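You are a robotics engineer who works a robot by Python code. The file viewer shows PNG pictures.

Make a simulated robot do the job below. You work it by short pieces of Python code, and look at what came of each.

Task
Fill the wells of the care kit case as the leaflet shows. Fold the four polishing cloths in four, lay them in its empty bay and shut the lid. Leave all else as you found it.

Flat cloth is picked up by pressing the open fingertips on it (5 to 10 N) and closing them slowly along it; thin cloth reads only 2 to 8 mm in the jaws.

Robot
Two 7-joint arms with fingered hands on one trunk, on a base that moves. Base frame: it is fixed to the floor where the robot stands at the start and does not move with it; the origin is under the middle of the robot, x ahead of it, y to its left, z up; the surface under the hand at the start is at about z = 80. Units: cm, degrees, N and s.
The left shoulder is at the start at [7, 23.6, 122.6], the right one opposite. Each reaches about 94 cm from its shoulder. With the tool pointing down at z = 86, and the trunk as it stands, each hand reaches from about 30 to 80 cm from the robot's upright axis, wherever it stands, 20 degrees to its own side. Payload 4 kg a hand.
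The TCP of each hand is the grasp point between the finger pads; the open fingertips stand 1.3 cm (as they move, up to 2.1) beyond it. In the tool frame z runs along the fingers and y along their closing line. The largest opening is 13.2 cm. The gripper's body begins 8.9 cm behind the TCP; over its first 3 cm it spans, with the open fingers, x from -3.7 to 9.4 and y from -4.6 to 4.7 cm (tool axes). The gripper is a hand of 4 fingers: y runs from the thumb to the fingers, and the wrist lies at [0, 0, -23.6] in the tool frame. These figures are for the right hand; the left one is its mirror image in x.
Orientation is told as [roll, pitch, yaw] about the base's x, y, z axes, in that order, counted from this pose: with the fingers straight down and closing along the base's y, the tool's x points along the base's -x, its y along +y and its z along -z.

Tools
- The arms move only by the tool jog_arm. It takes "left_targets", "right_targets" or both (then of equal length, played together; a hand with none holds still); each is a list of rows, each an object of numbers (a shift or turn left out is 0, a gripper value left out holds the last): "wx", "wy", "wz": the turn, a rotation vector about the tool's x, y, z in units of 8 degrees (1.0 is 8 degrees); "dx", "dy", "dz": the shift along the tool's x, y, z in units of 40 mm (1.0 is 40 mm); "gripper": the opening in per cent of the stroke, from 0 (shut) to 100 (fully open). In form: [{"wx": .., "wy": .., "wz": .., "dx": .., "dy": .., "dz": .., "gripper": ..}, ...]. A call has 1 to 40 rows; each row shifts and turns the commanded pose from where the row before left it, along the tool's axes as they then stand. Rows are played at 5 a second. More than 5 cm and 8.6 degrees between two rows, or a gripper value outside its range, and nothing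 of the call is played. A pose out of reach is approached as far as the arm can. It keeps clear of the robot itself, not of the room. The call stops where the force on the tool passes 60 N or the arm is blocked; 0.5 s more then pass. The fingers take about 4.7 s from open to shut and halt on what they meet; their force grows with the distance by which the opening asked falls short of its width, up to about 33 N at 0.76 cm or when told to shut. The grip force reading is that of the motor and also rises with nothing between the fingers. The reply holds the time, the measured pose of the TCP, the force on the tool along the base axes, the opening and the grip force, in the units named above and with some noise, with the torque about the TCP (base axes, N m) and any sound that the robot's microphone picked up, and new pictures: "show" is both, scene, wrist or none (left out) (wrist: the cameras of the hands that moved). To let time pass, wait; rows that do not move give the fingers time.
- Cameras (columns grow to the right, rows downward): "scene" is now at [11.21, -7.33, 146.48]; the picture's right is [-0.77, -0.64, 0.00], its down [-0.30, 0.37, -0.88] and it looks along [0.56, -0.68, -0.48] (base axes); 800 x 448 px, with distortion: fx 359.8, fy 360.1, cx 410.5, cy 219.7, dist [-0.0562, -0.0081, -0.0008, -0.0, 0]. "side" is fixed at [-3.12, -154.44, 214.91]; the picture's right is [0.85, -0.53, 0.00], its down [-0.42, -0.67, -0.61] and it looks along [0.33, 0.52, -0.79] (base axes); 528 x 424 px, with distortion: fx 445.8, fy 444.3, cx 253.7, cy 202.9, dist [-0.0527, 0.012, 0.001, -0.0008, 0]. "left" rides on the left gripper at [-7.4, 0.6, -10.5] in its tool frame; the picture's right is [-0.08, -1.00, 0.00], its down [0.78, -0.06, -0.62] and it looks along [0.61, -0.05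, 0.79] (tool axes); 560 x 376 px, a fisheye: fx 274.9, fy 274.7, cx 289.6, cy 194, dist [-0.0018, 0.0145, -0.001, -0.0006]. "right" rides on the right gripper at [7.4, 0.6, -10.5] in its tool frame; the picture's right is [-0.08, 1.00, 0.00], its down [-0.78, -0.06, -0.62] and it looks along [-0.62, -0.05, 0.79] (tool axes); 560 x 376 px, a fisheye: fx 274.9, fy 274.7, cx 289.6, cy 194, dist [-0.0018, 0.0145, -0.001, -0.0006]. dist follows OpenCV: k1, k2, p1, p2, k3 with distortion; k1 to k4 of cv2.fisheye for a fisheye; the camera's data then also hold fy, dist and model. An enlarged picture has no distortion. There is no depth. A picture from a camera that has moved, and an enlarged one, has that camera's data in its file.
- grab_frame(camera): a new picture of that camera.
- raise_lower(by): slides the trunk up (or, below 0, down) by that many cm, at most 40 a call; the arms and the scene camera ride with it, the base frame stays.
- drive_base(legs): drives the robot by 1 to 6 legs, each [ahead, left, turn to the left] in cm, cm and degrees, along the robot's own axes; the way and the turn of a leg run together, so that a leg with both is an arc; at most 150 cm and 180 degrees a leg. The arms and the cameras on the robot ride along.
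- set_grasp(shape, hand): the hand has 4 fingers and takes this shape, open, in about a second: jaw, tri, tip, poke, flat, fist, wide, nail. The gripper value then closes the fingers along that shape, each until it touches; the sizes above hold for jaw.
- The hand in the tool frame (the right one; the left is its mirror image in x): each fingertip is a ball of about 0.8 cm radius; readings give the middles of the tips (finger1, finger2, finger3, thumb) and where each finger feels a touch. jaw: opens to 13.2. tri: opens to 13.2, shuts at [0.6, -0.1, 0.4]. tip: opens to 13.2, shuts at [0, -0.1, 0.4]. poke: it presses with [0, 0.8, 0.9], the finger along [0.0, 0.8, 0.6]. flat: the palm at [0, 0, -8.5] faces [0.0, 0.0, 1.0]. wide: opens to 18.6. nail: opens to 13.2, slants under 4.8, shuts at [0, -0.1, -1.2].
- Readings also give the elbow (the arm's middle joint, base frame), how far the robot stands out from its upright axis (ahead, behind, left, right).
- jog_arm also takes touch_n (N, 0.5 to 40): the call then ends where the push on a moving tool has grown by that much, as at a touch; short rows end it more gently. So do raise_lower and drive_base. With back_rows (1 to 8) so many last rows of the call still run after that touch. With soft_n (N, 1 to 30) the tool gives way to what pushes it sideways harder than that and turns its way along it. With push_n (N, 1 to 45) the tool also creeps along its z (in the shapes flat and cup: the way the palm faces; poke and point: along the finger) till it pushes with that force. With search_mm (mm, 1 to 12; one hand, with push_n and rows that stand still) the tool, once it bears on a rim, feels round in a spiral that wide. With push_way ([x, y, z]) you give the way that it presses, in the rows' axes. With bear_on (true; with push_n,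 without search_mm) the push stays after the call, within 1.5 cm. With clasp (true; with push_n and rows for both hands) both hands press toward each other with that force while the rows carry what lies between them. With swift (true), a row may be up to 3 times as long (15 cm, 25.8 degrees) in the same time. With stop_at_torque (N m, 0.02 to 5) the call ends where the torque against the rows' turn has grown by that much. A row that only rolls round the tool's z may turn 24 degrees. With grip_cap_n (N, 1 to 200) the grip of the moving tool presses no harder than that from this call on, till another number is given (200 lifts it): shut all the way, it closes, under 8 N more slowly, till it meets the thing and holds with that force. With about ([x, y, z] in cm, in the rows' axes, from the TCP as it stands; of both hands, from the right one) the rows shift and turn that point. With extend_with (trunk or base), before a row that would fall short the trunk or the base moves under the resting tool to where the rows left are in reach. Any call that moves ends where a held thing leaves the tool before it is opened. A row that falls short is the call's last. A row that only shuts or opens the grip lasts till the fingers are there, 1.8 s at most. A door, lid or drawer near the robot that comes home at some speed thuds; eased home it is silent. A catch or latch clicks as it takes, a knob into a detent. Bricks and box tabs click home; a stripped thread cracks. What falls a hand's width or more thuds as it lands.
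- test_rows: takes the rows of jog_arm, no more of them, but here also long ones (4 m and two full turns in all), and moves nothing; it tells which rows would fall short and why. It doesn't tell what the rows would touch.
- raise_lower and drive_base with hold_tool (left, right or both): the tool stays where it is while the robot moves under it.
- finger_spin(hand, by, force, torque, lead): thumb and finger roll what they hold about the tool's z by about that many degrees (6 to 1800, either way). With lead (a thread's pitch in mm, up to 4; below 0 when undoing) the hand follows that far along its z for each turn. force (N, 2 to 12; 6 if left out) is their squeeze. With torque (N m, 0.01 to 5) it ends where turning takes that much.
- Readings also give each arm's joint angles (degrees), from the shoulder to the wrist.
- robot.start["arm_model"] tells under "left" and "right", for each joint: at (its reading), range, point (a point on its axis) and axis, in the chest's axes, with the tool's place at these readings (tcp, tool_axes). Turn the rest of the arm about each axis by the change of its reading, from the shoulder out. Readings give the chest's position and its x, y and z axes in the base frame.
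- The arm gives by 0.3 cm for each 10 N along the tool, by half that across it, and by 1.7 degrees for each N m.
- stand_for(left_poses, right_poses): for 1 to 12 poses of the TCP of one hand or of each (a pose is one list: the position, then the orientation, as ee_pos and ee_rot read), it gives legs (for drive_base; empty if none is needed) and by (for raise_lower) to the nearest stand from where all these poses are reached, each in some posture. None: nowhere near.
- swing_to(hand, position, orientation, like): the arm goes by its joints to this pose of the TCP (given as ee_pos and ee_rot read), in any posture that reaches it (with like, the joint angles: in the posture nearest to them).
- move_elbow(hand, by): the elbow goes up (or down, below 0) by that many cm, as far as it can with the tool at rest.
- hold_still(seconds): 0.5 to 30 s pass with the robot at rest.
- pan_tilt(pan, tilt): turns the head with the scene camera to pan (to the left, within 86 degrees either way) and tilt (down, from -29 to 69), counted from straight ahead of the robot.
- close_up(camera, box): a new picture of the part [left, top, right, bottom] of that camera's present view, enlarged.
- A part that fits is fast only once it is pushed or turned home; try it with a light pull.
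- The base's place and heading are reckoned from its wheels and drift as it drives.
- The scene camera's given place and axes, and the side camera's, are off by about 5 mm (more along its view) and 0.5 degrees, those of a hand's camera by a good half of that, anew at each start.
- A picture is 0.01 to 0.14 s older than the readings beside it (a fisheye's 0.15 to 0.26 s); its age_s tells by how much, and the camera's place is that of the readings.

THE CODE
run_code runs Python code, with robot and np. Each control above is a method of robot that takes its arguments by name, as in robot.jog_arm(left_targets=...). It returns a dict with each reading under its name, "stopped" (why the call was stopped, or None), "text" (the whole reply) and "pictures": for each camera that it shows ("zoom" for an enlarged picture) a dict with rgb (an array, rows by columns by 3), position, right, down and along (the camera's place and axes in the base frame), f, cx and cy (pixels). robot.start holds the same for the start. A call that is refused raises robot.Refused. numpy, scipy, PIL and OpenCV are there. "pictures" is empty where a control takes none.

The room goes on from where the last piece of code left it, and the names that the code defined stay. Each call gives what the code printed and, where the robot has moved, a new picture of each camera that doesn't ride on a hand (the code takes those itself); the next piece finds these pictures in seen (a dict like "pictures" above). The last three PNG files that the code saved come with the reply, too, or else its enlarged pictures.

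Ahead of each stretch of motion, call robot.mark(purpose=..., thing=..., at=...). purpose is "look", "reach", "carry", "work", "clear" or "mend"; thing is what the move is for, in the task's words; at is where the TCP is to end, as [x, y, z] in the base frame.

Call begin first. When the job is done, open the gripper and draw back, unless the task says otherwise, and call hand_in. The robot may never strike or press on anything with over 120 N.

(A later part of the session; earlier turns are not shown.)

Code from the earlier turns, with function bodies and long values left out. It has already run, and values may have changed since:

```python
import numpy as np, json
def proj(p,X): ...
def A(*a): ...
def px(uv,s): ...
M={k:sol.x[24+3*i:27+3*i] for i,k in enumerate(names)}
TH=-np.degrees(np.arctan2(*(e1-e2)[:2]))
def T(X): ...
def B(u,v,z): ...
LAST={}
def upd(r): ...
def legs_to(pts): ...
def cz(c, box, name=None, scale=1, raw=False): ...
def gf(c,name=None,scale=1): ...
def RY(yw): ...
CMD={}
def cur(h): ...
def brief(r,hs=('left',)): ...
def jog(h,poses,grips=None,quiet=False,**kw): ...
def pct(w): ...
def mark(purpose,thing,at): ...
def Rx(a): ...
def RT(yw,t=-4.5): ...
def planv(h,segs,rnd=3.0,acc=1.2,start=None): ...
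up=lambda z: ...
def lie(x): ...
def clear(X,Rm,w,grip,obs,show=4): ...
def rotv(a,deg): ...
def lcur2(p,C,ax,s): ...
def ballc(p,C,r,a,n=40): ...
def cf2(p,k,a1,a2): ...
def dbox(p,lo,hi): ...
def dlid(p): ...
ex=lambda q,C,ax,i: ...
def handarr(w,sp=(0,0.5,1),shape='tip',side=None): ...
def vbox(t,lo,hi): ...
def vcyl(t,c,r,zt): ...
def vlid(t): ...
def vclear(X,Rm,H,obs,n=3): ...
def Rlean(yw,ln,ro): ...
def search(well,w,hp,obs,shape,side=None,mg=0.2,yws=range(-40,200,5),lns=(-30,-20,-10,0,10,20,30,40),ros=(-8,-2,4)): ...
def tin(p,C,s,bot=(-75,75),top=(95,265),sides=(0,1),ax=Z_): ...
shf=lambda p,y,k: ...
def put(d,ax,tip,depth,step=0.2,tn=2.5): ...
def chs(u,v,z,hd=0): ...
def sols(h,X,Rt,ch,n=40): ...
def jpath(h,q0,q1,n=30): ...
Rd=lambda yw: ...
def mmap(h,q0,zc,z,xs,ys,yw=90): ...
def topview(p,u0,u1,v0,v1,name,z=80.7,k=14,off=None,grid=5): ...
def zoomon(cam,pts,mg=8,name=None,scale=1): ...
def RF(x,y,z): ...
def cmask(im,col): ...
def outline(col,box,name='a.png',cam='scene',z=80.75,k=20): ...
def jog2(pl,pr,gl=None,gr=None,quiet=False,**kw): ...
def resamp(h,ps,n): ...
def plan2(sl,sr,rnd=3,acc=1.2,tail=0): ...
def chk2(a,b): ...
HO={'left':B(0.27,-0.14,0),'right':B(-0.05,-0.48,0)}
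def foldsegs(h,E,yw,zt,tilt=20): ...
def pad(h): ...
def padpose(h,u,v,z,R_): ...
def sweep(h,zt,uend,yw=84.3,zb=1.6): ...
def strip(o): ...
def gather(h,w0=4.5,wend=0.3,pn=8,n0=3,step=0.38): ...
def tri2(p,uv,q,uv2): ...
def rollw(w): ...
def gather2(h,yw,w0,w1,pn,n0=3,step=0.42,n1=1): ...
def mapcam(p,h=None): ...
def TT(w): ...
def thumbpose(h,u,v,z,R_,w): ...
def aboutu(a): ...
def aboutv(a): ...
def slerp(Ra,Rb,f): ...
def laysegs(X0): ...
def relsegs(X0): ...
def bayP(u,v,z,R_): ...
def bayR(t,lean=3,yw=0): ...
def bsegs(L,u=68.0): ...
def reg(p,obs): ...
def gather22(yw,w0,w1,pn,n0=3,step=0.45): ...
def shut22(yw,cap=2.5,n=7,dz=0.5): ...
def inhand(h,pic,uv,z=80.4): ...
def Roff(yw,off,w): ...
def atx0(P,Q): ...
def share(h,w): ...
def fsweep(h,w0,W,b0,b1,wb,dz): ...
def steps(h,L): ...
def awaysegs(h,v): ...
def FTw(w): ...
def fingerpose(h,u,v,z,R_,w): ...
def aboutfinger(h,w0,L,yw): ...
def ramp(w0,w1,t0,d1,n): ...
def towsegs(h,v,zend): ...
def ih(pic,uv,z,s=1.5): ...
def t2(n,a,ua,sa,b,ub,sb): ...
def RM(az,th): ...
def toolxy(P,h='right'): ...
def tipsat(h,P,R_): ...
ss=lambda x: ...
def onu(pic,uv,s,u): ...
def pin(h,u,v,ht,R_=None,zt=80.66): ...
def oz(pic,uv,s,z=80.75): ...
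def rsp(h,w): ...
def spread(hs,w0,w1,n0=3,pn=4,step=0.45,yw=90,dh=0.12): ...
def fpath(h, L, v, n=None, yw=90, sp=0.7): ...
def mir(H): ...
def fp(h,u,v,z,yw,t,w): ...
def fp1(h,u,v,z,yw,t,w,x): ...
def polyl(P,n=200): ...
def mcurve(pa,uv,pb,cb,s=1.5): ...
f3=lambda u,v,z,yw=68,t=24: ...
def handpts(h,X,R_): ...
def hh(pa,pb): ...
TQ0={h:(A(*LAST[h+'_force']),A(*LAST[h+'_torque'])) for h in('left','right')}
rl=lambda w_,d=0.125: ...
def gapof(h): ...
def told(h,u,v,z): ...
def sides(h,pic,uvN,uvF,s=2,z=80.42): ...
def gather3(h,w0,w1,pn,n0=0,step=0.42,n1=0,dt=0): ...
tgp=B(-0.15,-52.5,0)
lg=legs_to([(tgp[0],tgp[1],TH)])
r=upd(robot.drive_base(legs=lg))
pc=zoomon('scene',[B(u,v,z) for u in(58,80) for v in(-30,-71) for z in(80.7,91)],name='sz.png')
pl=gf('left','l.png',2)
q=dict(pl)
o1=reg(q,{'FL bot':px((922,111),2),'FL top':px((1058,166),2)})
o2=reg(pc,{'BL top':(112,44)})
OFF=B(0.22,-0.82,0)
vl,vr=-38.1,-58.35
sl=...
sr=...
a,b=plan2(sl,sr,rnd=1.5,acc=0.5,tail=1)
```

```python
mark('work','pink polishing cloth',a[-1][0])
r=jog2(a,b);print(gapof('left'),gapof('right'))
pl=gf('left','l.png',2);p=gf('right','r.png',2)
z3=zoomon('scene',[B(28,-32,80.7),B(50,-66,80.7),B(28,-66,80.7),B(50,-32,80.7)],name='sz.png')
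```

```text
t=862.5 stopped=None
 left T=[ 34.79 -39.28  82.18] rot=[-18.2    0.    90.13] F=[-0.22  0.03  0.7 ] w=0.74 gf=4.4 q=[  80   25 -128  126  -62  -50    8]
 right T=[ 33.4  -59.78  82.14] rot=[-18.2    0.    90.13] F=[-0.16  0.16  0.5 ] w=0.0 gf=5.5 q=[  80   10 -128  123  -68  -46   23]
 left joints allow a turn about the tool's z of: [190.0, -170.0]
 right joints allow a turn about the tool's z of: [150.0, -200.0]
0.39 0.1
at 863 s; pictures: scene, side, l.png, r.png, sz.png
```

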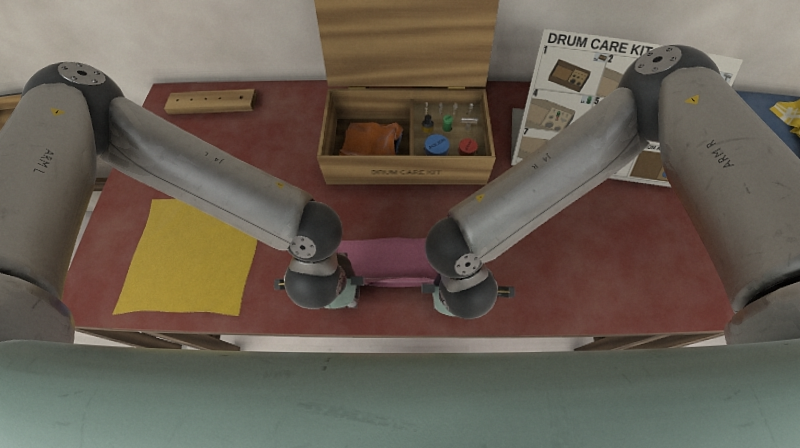

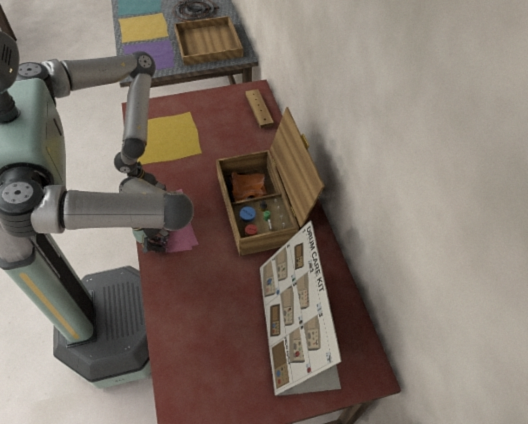

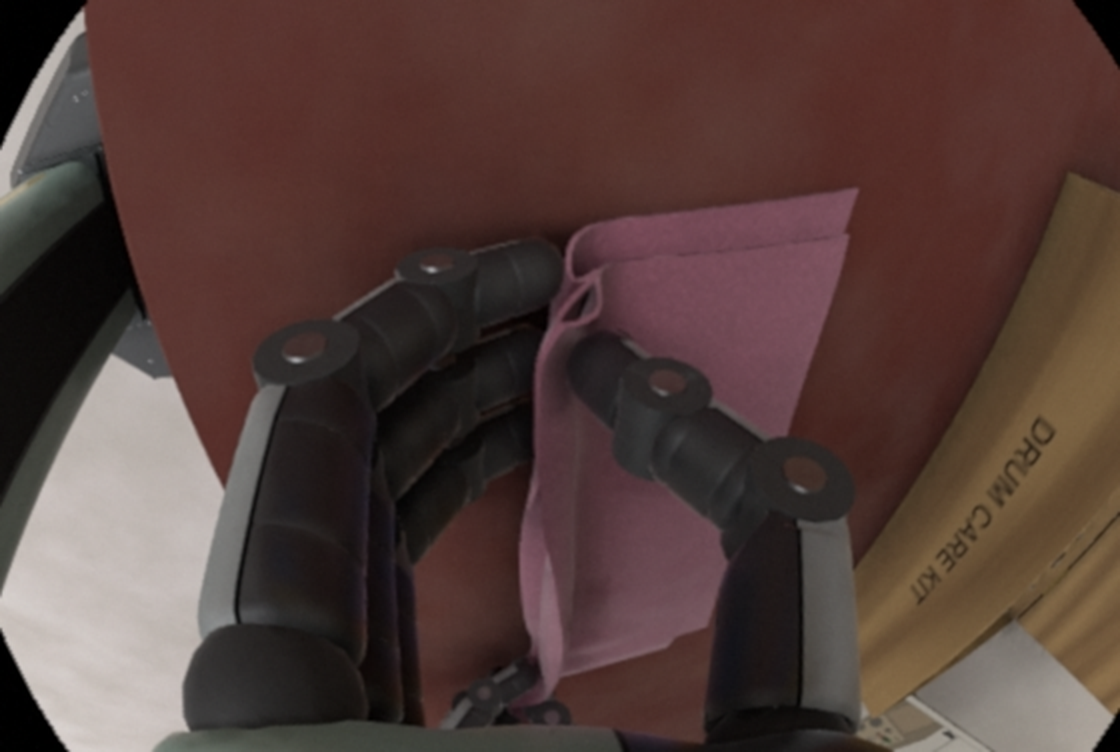

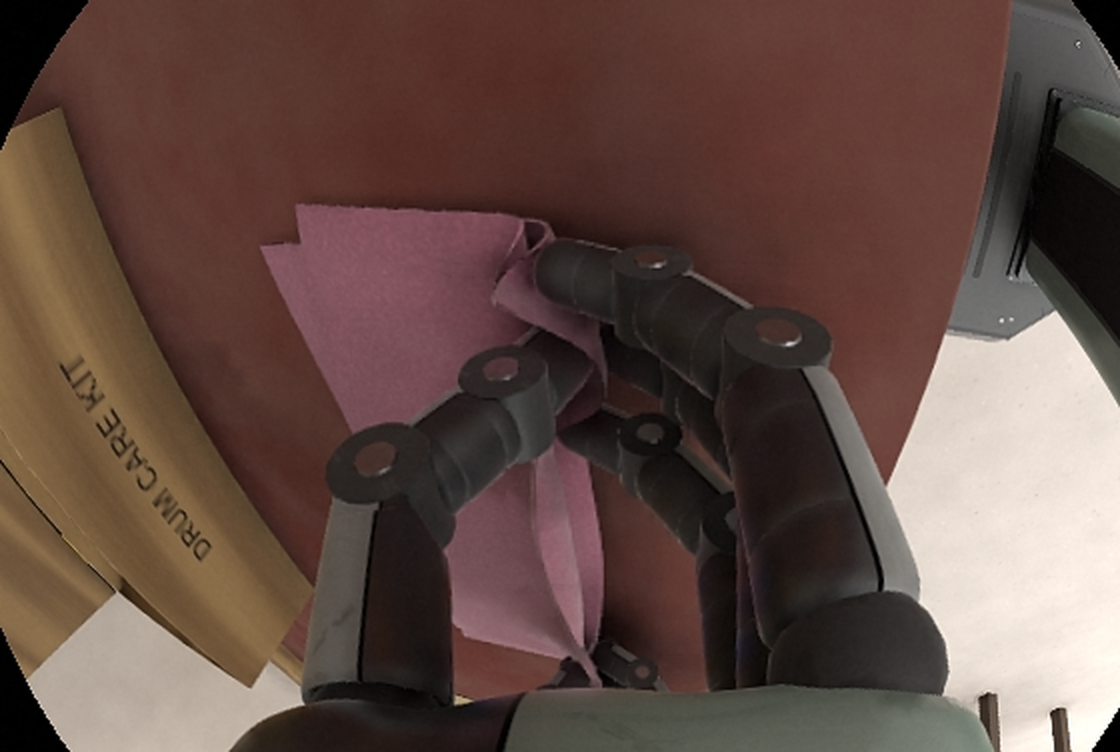

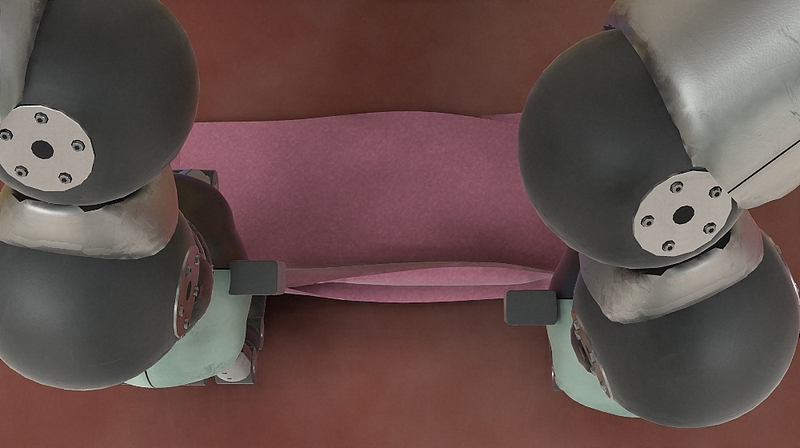

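```python
def thc(w): return A(0,-(w/2+0.95),0.35)
def relrows(h,sched):
    X,Rm=cur(h);C=X+Rm@A(*LAST[h+'_fingertips'][3]);out=[]
    for w,du,dz,t in sched:
        R_=RT(90,t);out.append((C+B(-du,0,dz)-R_@thc(w),R_))
    return out
sch=[(0.9,0,0.25,15),(1.5,0,0.3,11),(2.1,0.1,0.3,7.5),(2.7,0.4,0.3,5),(3.3,0.9,0.3,3),(3.9,1.6,0.3,2),(4.3,2.4,0.4,2),(4.3,3.0,0.9,2),(4.3,3.3,2.0,2),(4.3,3.1,3.6,1),(4.3,2.4,5.2,0),(4.3,1.6,6.2,0)]
a=relrows('left',sch);b=relrows('right',sch)
print(chk2(a,b));print([ (round(T(x[0])[0],1),round((x[0]+x[1]@A(0,s[0]/2+0.8,0.55))[2]-80.3-0.8,2)) for x,s in zip(b,sch)])
print([ (round(T(x[0])[0],1),round((x[0]+x[1]@A(0,s[0]/2+0.8,0.55))[2]-80.3-0.8,2)) for x,s in zip(a,sch)])
```

```text
True
[(np.float64(32.6), np.float64(0.25)), (np.float64(32.4), np.float64(0.36)), (np.float64(32.0), np.float64(0.47)), (np.float64(31.4), np.float64(0.59)), (np.float64(30.6), np.float64(0.71)), (np.float64(29.6), np.float64(0.78)), (np.float64(28.6), np.float64(0.86)), (np.float64(28.0), np.float64(1.36)), (np.float64(27.7), np.float64(2.46)), (np.float64(27.9), np.float64(4.17)), (np.float64(28.6), np.float64(5.88)), (np.float64(29.4), np.float64(6.88))]
[(np.float64(34.3), np.float64(0.51)), (np.float64(34.0), np.float64(0.63)), (np.float64(33.6), np.float64(0.74)), (np.float64(33.0), np.float64(0.86)), (np.float64(32.2), np.float64(0.98)), (np.float64(31.2), np.float64(1.05)), (np.float64(30.2), np.float64(1.13)), (np.float64(29.6), np.float64(1.63)), (np.float64(29.3), np.float64(2.73)), (np.float64(29.5), np.float64(4.44)), (np.float64(30.2), np.float64(6.14)), (np.float64(31.0), np.float64(7.14))]
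at 863 s; pictures: scene, side
```

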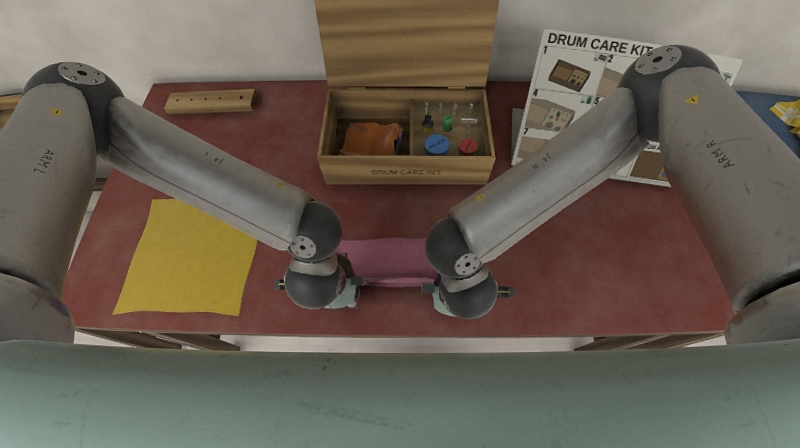

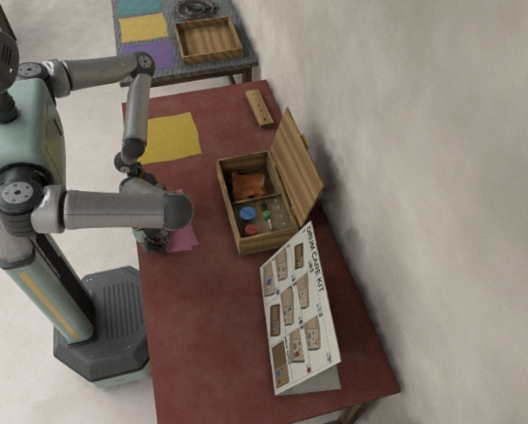

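```python
a=[(X-up(0.25 if 2<=i<=6 else 0.12 if i==1 else 0),R_) for i,(X,R_) in enumerate(a)]
mark('clear','pink polishing cloth',a[-1][0])
r=jog2(a[:8],b[:8],[pct(s[0]) for s in sch[:8]],grip_cap_n=200)
pl=gf('left','l.png',2);p=gf('right','r.png',2)
z3=zoomon('scene',[B(28,-32,80.7),B(50,-66,80.7),B(28,-66,80.7),B(50,-32,80.7)],name='sz.png')
```

```text
t=864.8 stopped=None
 left T=[ 29.69 -39.2   83.4 ] rot=[-2.1   0.   90.03] F=[-0.53  0.36  0.4 ] w=4.22 gf=0.0 q=[  82   28 -124  128  -64  -31    6]
 right T=[ 27.97 -59.85  83.02] rot=[-2.   -0.2  90.13] F=[-0.16  0.16  0.1 ] w=4.22 gf=0.1 q=[  82   14 -124  125  -64  -29   17]
 left joints allow a turn about the tool's z of: [180.0, -170.0]
 right joints allow a turn about the tool's z of: [160.0, -200.0]
at 865 s; pictures: scene, side, l.png, r.png, sz.png
```

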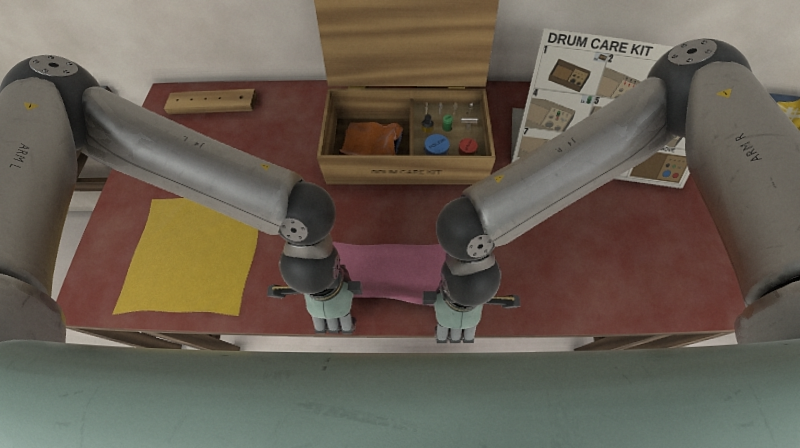

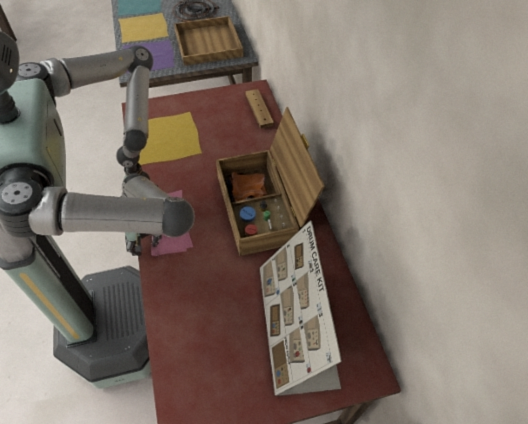

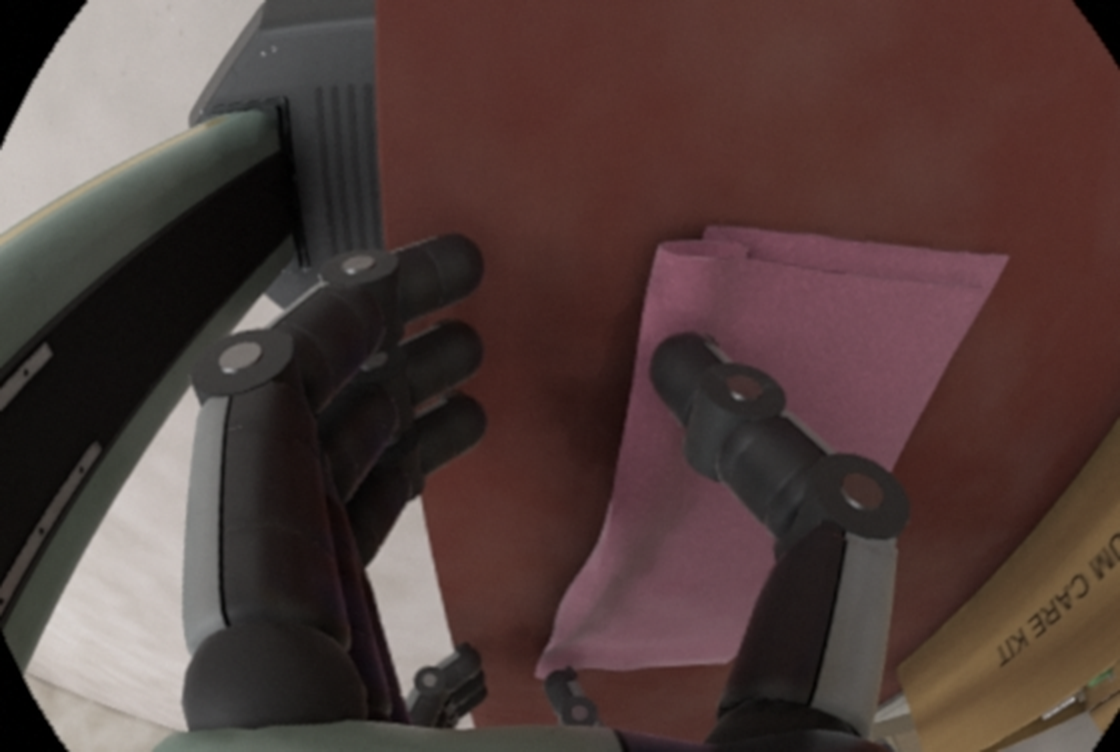

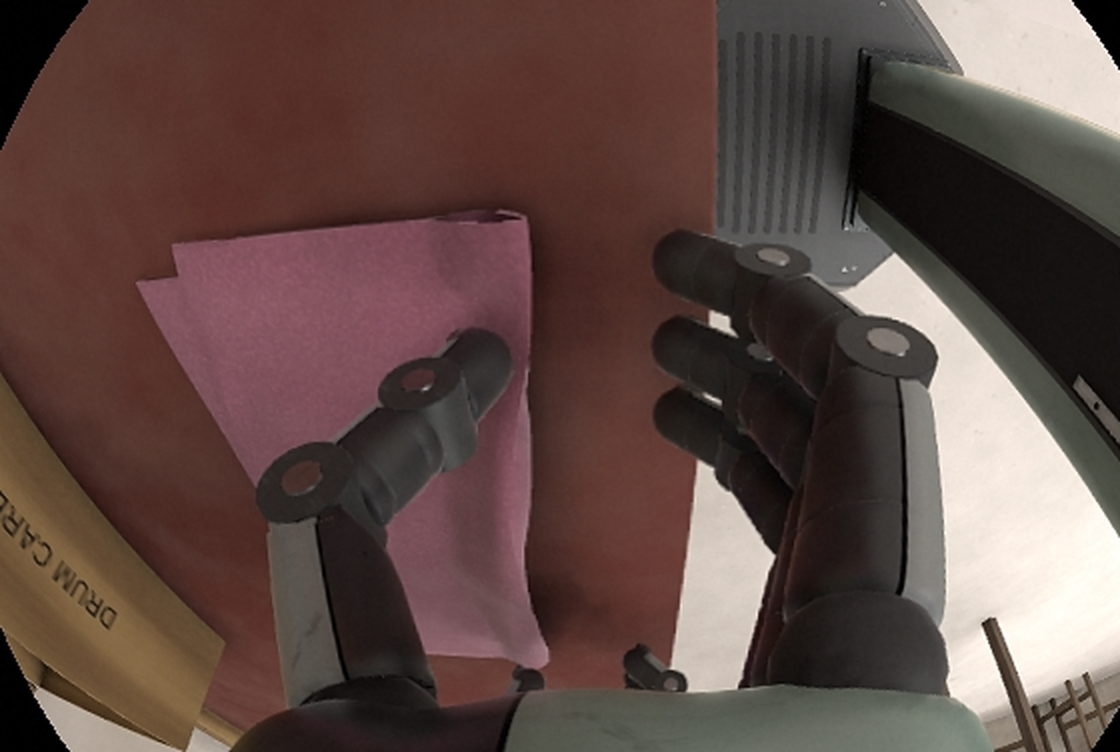

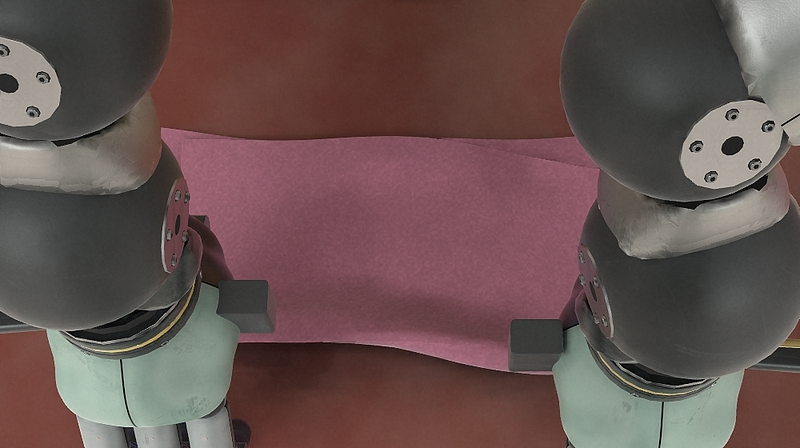

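```python
ml=mapcam(pl,'left');mr=mapcam(p,'right')
for n,uv,z in(('L bottom free',(1009,255),80.75),('L top free',(991,290),80.9),('L fold top',(657,243),81.9),('L fold bottom',(706,227),81.0),('R fold',(537,672),81.5)): print(n,oz(ml,uv,2,z))
for n,uv,z in(('R bottom free',(136,281),80.75),('R top free',(172,244),80.9),('R fold',(527,215),81.4),('L fold',(549,660),81.9)): print(n,oz(mr,uv,2,z))
t2('L fold',ml,(657,243),2,mr,(549,663),2);t2('R fold',ml,(537,674),2,mr,(527,215),2)
ms=mapcam(z3)
for uv in((162,128),(240,139),(400,136),(570,137),(598,169),(240,341),(360,343),(450,361),(550,375)): print(uv,oz(ms,uv,1,80.9 if uv[1]<200 else 81.3))
```

```text
L bottom free [ 43.79 -34.64  80.75]
L top free [ 43.47 -35.98  80.9 ]
L fold top [ 31.25 -35.6   81.9 ]
L fold bottom [ 32.68 -35.39  81.  ]
R fold [ 29.05 -61.8   81.5 ]
R bottom free [ 43.19 -61.59  80.75]
R top free [ 40.51 -62.6   80.9 ]
R fold [ 28.89 -61.84  81.4 ]
L fold [ 31.3  -38.04  81.9 ]
L fold [ 31.42 -35.92  81.14] 0.21
R fold [ 29.05 -61.9   81.59] 0.19
(162, 128) [ 43.61 -34.66  80.9 ]
(240, 139) [ 42.94 -39.05  80.9 ]
(400, 136) [ 43.09 -47.91  80.9 ]
(570, 137) [ 43.01 -57.33  80.9 ]
(598, 169) [ 41.09 -58.79  80.9 ]
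(240, 341) [ 31.45 -39.94  81.3 ]
(360, 343) [ 31.33 -46.1   81.3 ]
(450, 361) [ 30.39 -50.71  81.3 ]
(550, 375) [ 29.66 -55.78  81.3 ]
at 865 s; pictures: none, as the robot has not moved
```

```python
yw=-3.2;R8=RT(yw,rollw(8));XC=told('left',36.9,-48.75,82.5)
Xl,Rl=cur('left');Xr,Rr=cur('right')
sl=[(Xl+B(0.3,0,3.5),RT(88,0),1.8),(told('left',34.5,-43.5,89),RT(35,0),4),(XC+up(3.5),R8,3.5),(XC,R8,1.4)]
sr=[(Xr+B(0.3,0,3.5),RT(90,0),1.8),(RF(36,-18,93),RY(90),4),(RF(40,-26,97),RY(90),3.5)]
a=planv('left',sl,rnd=3,acc=1.0);b=planv('right',sr,rnd=3,acc=1.0);print(len(a),len(b))
n=max(len(a),len(b))+1;a+= [a[-1]]*(n-len(a));b+=[b[-1]]*(n-len(b))
print(chk2(a,b),min(hh(x,y)[0] for x,y in zip(a,b)))
gl=[pct(min(8,4.3+0.45*max(0,i-3))) for i in range(n)];gr=[pct(min(6,4.3+0.45*max(0,i-3))) for i in range(n)]
```

```text
21 12
True 11.9
at 865 s; pictures: scene, side
```

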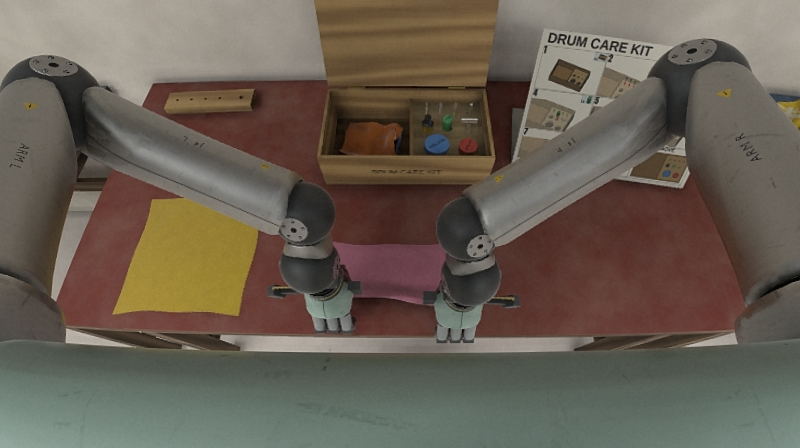

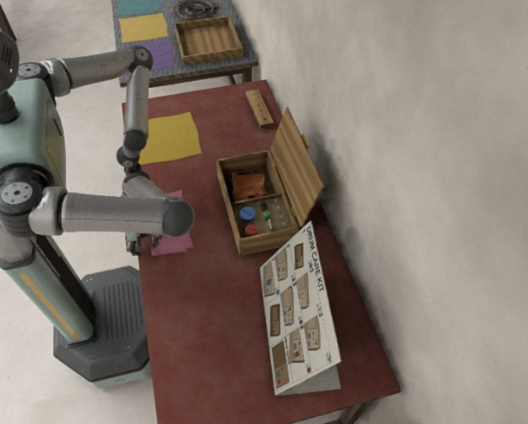

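```python
mark('reach','pink polishing cloth',XC)
r=jog2(a,b,gl,gr);TQ0['left']=(A(*LAST['left_force']),A(*LAST['left_torque']));print(LAST['left_fingertips'])
pl=gf('left','l.png',2)
```

```text
t=869.4 stopped=None
 left T=[ 37.42 -49.96  82.47] rot=[ 1.1   0.   -3.07] F=[-0.7  -0.12  0.4 ] w=7.81 gf=0.1 q=[  88    6 -125  106  -58  -11  -86]
 right T=[ 39.63 -78.27  96.86] rot=[ 0.   -0.2  90.13] F=[-0.22  0.03  0.3 ] w=5.98 gf=0.0 q=[ 108   54 -122  128  -70   -3  -19]
 left joints allow a turn about the tool's z of: [90.0, -270.0]
 right joints allow a turn about the tool's z of: [190.0, -150.0]
[[-2.24, 4.79, 0.49], [-0.02, 4.82, 0.68], [2.29, 4.83, 0.54], [0.01, -4.89, 0.38]]
at 869 s; pictures: scene, side, l.png
```

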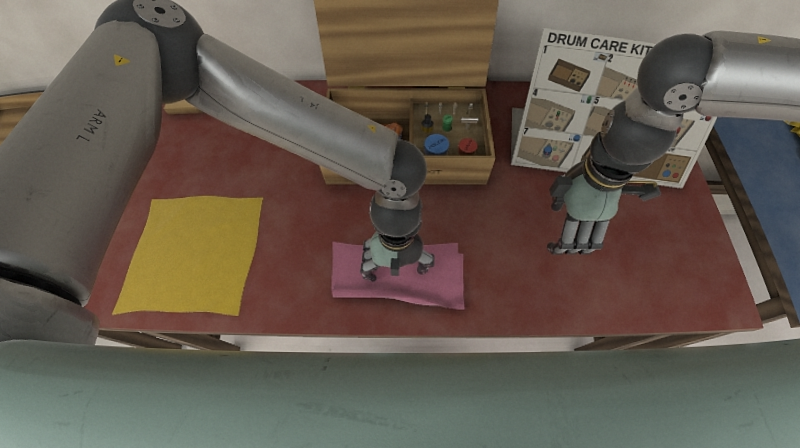

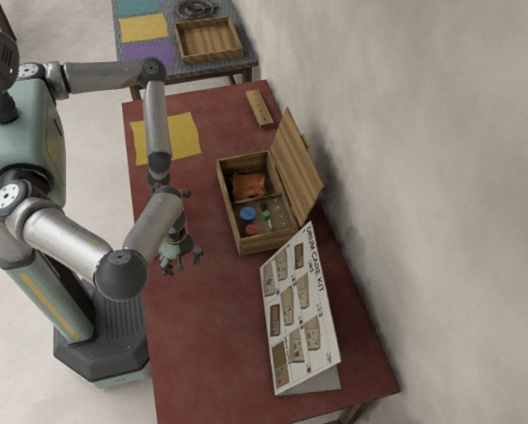

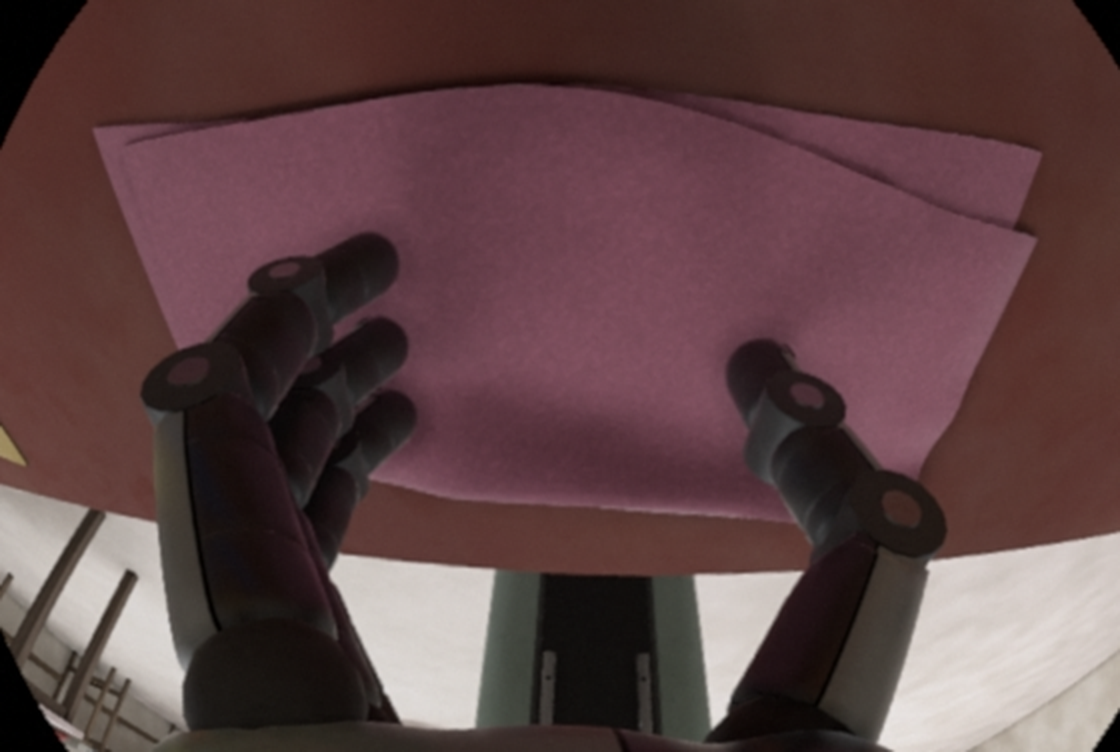

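```python
sides('left',pl,(92,128),(1043,153));sides('left',pl,(124,145),(1038,238),z=80.55)
z3=zoomon('scene',[B(28,-32,80.7),B(50,-66,80.7),B(28,-66,80.7),B(50,-32,80.7)],name='sz.png')
```

```text
left near (tool x,y,z) [-6.06 14.21  2.32] far [ -7.35 -12.48   1.81] centre y 0.87 len 26.73
left near (tool x,y,z) [-5.39 12.82  2.17] far [ -4.93 -13.42   1.66] centre y -0.3 len 26.25
at 869 s; pictures: sz.png
```

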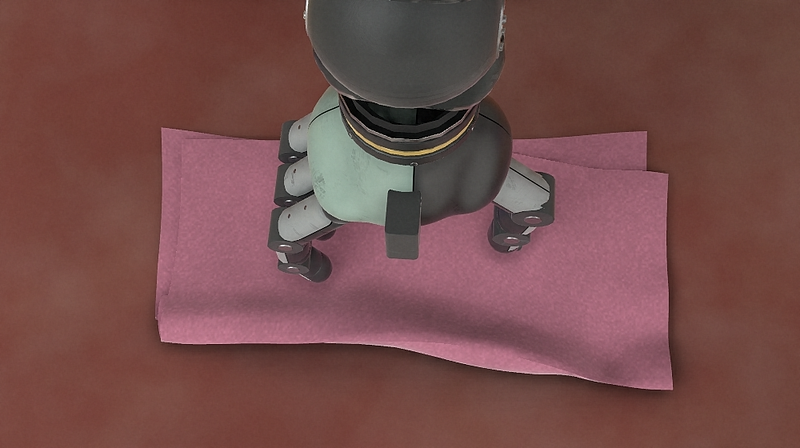

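```python
X,Rm=cur('left');X1=X+Rm[:,1]*0.2;X1[2]=81.9
mark('work','pink polishing cloth',X1)
r=jog('left',[((X+X1)/2,Rm),(X1,Rm)]+[(X1,Rm)]*3,push_n=6.5,grip_cap_n=200);share('left',8)
```

```text
t=870.8 stopped=None
 left T=[ 37.42 -49.85  81.68] rot=[ 0.7  -0.1  -2.97] F=[-0.46  0.8   5.6 ] w=7.94 gf=0.0 q=[  87    7 -126  105  -56  -12  -87]
 left joints allow a turn about the tool's z of: [90.0, -270.0]
left Fz 5.2 Fy 1.0 centre of pressure y -4.69 of +- 5.0 [[-2.24, 4.79, 0.49], [0.01, 4.83, 0.47], [2.29, 4.83, 0.54], [0.03, -5.07, 0.25]]
at 871 s; pictures: scene, side
```

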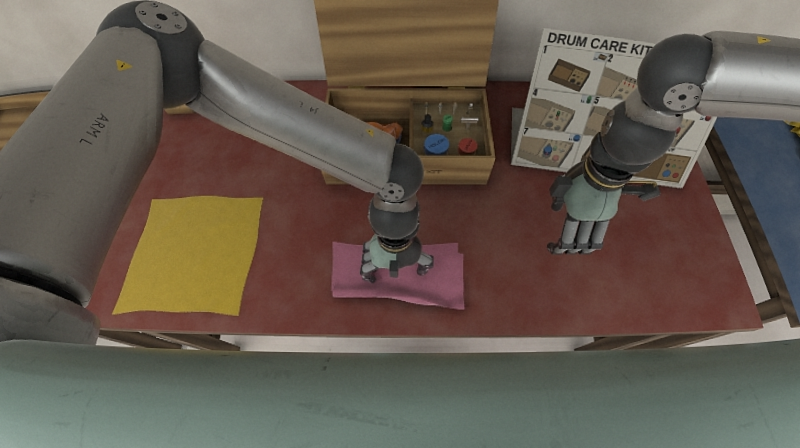

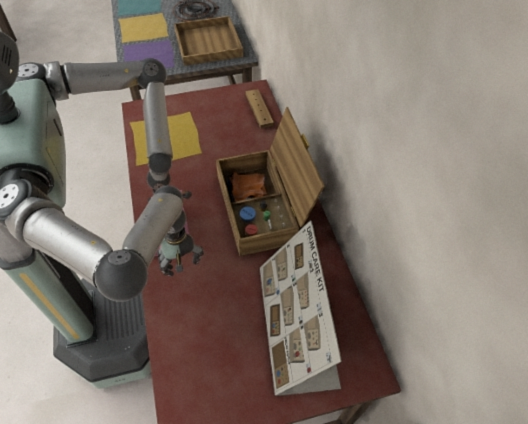

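```python
X,Rm=cur('left');n=16;W=list(np.linspace(8,1.5,n+1)[1:])
f=lambda w:(X,Rm@Rx(rollw(w)-rollw(8)+0.55*(w-1.5)/6.5))
ps=[f(8)]*3+[f(w) for w in W]
r=jog('left',ps,[None]*3+[pct(w) for w in W],push_n=7,grip_cap_n=200);share('left',1.5)
pl=gf('left','l.png',2)
z3=zoomon('scene',[B(28,-32,80.7),B(50,-66,80.7),B(28,-66,80.7),B(50,-32,80.7)],name='sz.png')
```

```text
t=875.1 stopped=None
 left T=[ 37.43 -49.73  81.51] rot=[ 2.5   0.   -2.97] F=[-0.34  0.42  3.4 ] w=1.28 gf=6.4 q=[  86    5 -126  104  -58  -11  -86]
 left joints allow a turn about the tool's z of: [90.0, -270.0]
left Fz 3.0 Fy 0.7 centre of pressure y -2.41 of +- 1.7 [[-2.28, 1.08, 0.31], [-0.04, 1.23, 0.39], [2.26, 0.97, 0.26], [-0.01, -0.64, 0.0]]
at 875 s; pictures: scene, side, l.png, sz.png
```

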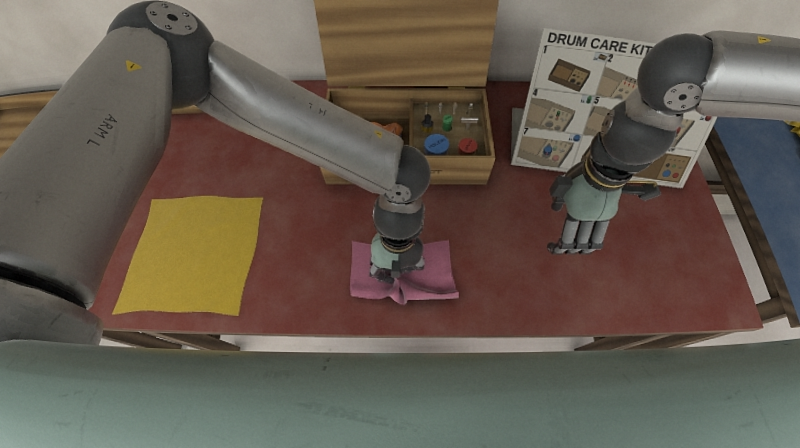

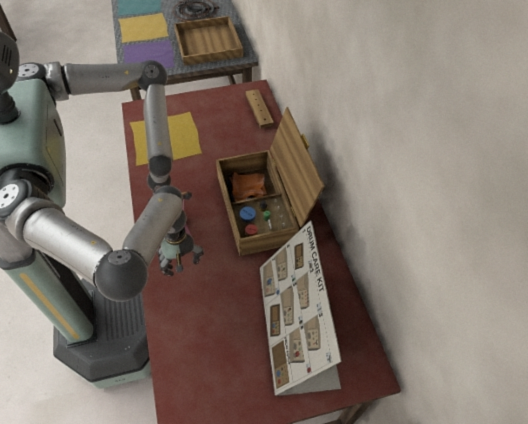

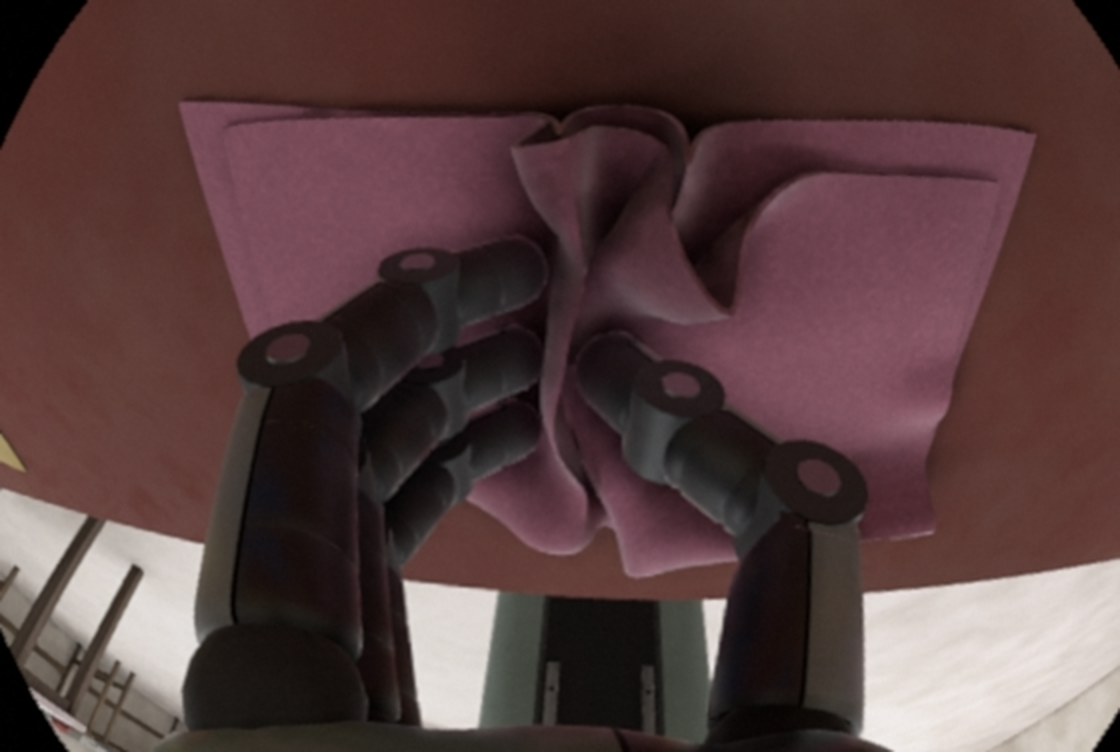

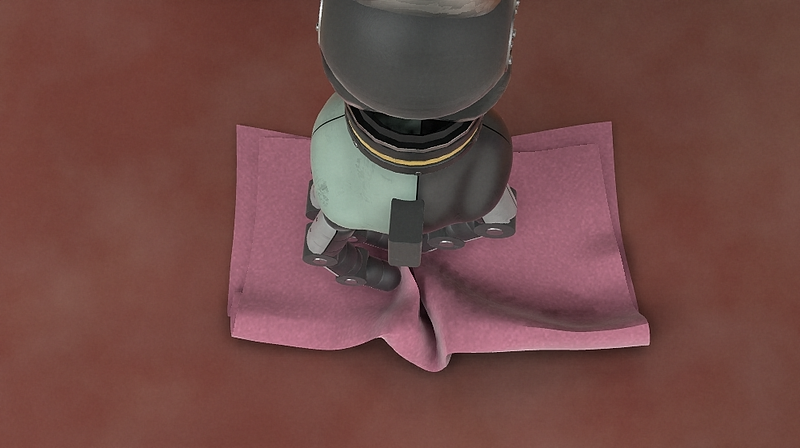

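```python
sides('left',pl,(179,102),(1037,132));sides('left',pl,(226,127),(998,182),z=80.55)
z=cz('left',[230,35,410,215],'lz.png');z2=cz('left',[215,150,395,310],'lz2.png')
pr=gf('right');print(proj(pr,np.array([B(37,-49,82)])))
z4=zoomon('right',[B(28,-36,80.7),B(46,-62,80.7),B(28,-62,85),B(46,-36,85)],name='rz.png')
```

```text
left near (tool x,y,z) [-6.39  9.9   1.52] far [ -7.82 -10.78   0.62] centre y -0.44 len 20.75
left near (tool x,y,z) [-5.62  8.41  1.33] far [-6.26 -9.94  0.53] centre y -0.76 len 18.38
[[320.59 274.01]]
at 875 s; pictures: lz.png, lz2.png, rz.png
```

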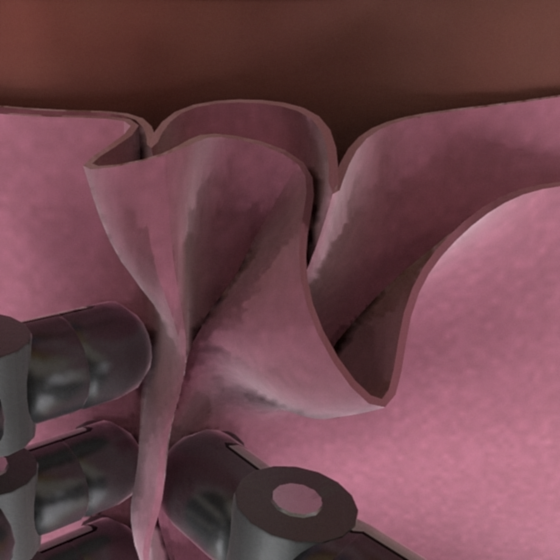

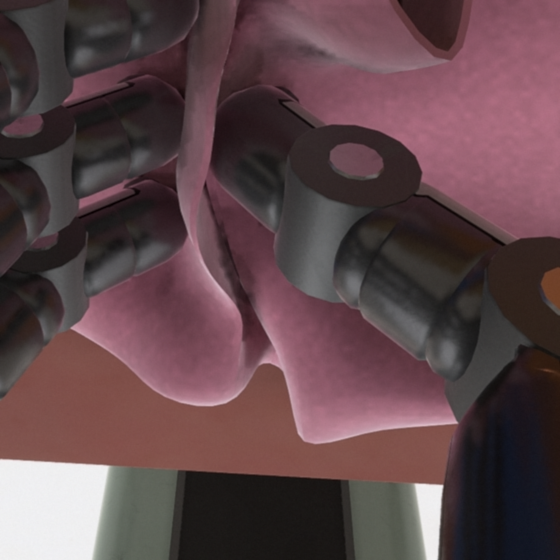

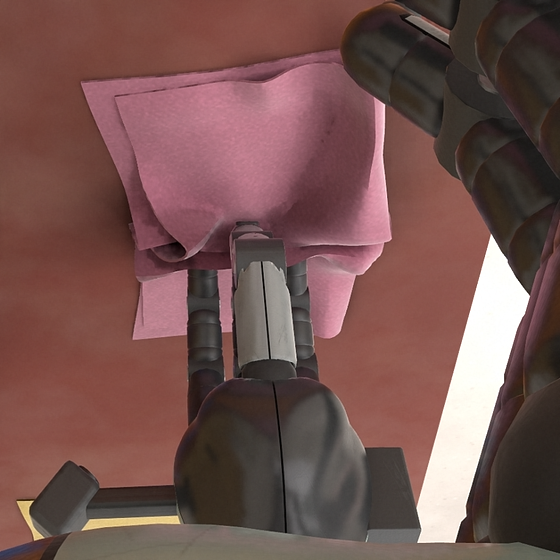

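```python
X,Rm=cur('left');R1=RT(yw,-1)
ps=[(X+up(0.2),Rm),(X+up(0.45),RT(yw,-1.8)),(X+up(0.65),R1),(X+up(0.8),R1),(X+up(0.9),R1),(X+up(1.0),R1)]
r=jog('left',ps,[0]*6,grip_cap_n=3.6);print(gapof('left'),LAST['left_fingertips'])
pl=gf('left','l.png',2)
```

```text
t=876.9 stopped=None
 left T=[ 37.46 -49.74  82.43] rot=[ 1.2   0.1  -3.37] F=[-0.47  0.48  0.1 ] w=0.61 gf=3.9 q=[  88    7 -125  106  -58  -11  -87]
 left joints allow a turn about the tool's z of: [90.0, -270.0]
0.53 [[-2.32, 1.01, 0.48], [0.04, 1.09, 0.53], [2.29, 0.94, 0.52], [0.05, -1.02, 0.24]]
at 877 s; pictures: scene, side, l.png
```

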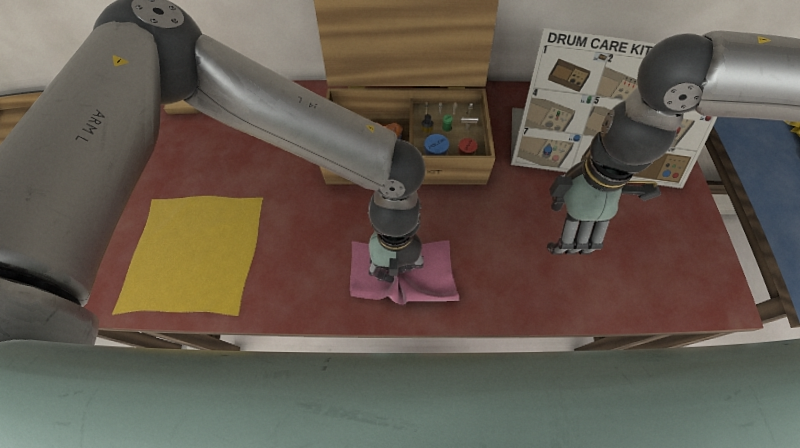

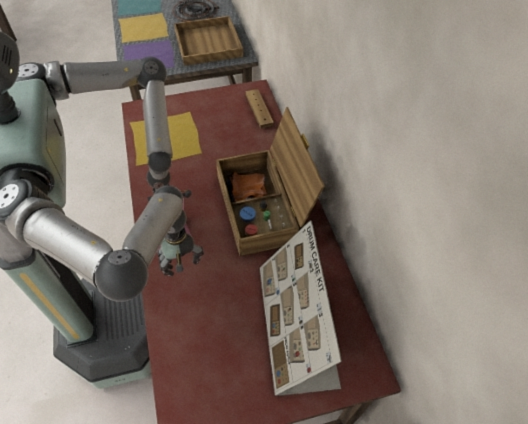

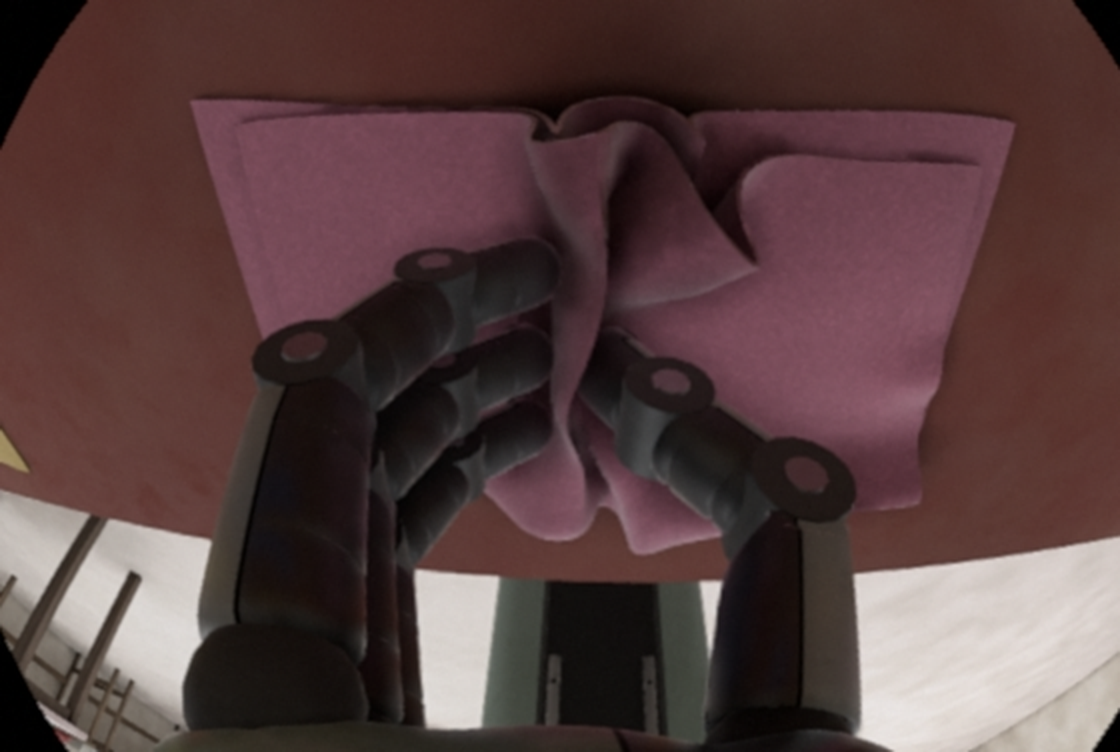

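```python
X,Rm=cur('left')
r=jog('left',[(X+up(0.05*i),Rm) for i in(1,2,3)],[0]*3,grip_cap_n=4.3);print(gapof('left'),LAST['left_fingertips'])
pl=gf('left','l.png',2)
```

```text
t=878.4 stopped=None
 left T=[ 37.39 -49.7   82.58] rot=[ 1.2   0.1  -3.37] F=[-0.69  0.2   0.5 ] w=0.29 gf=4.5 q=[  88    7 -125  106  -58  -11  -86]
 left joints allow a turn about the tool's z of: [90.0, -270.0]
0.4 [[-2.37, 0.79, 0.45], [0.04, 1.09, 0.53], [2.31, 0.88, 0.45], [-0.01, -0.9, 0.36]]
at 878 s; pictures: scene, side, l.png
```

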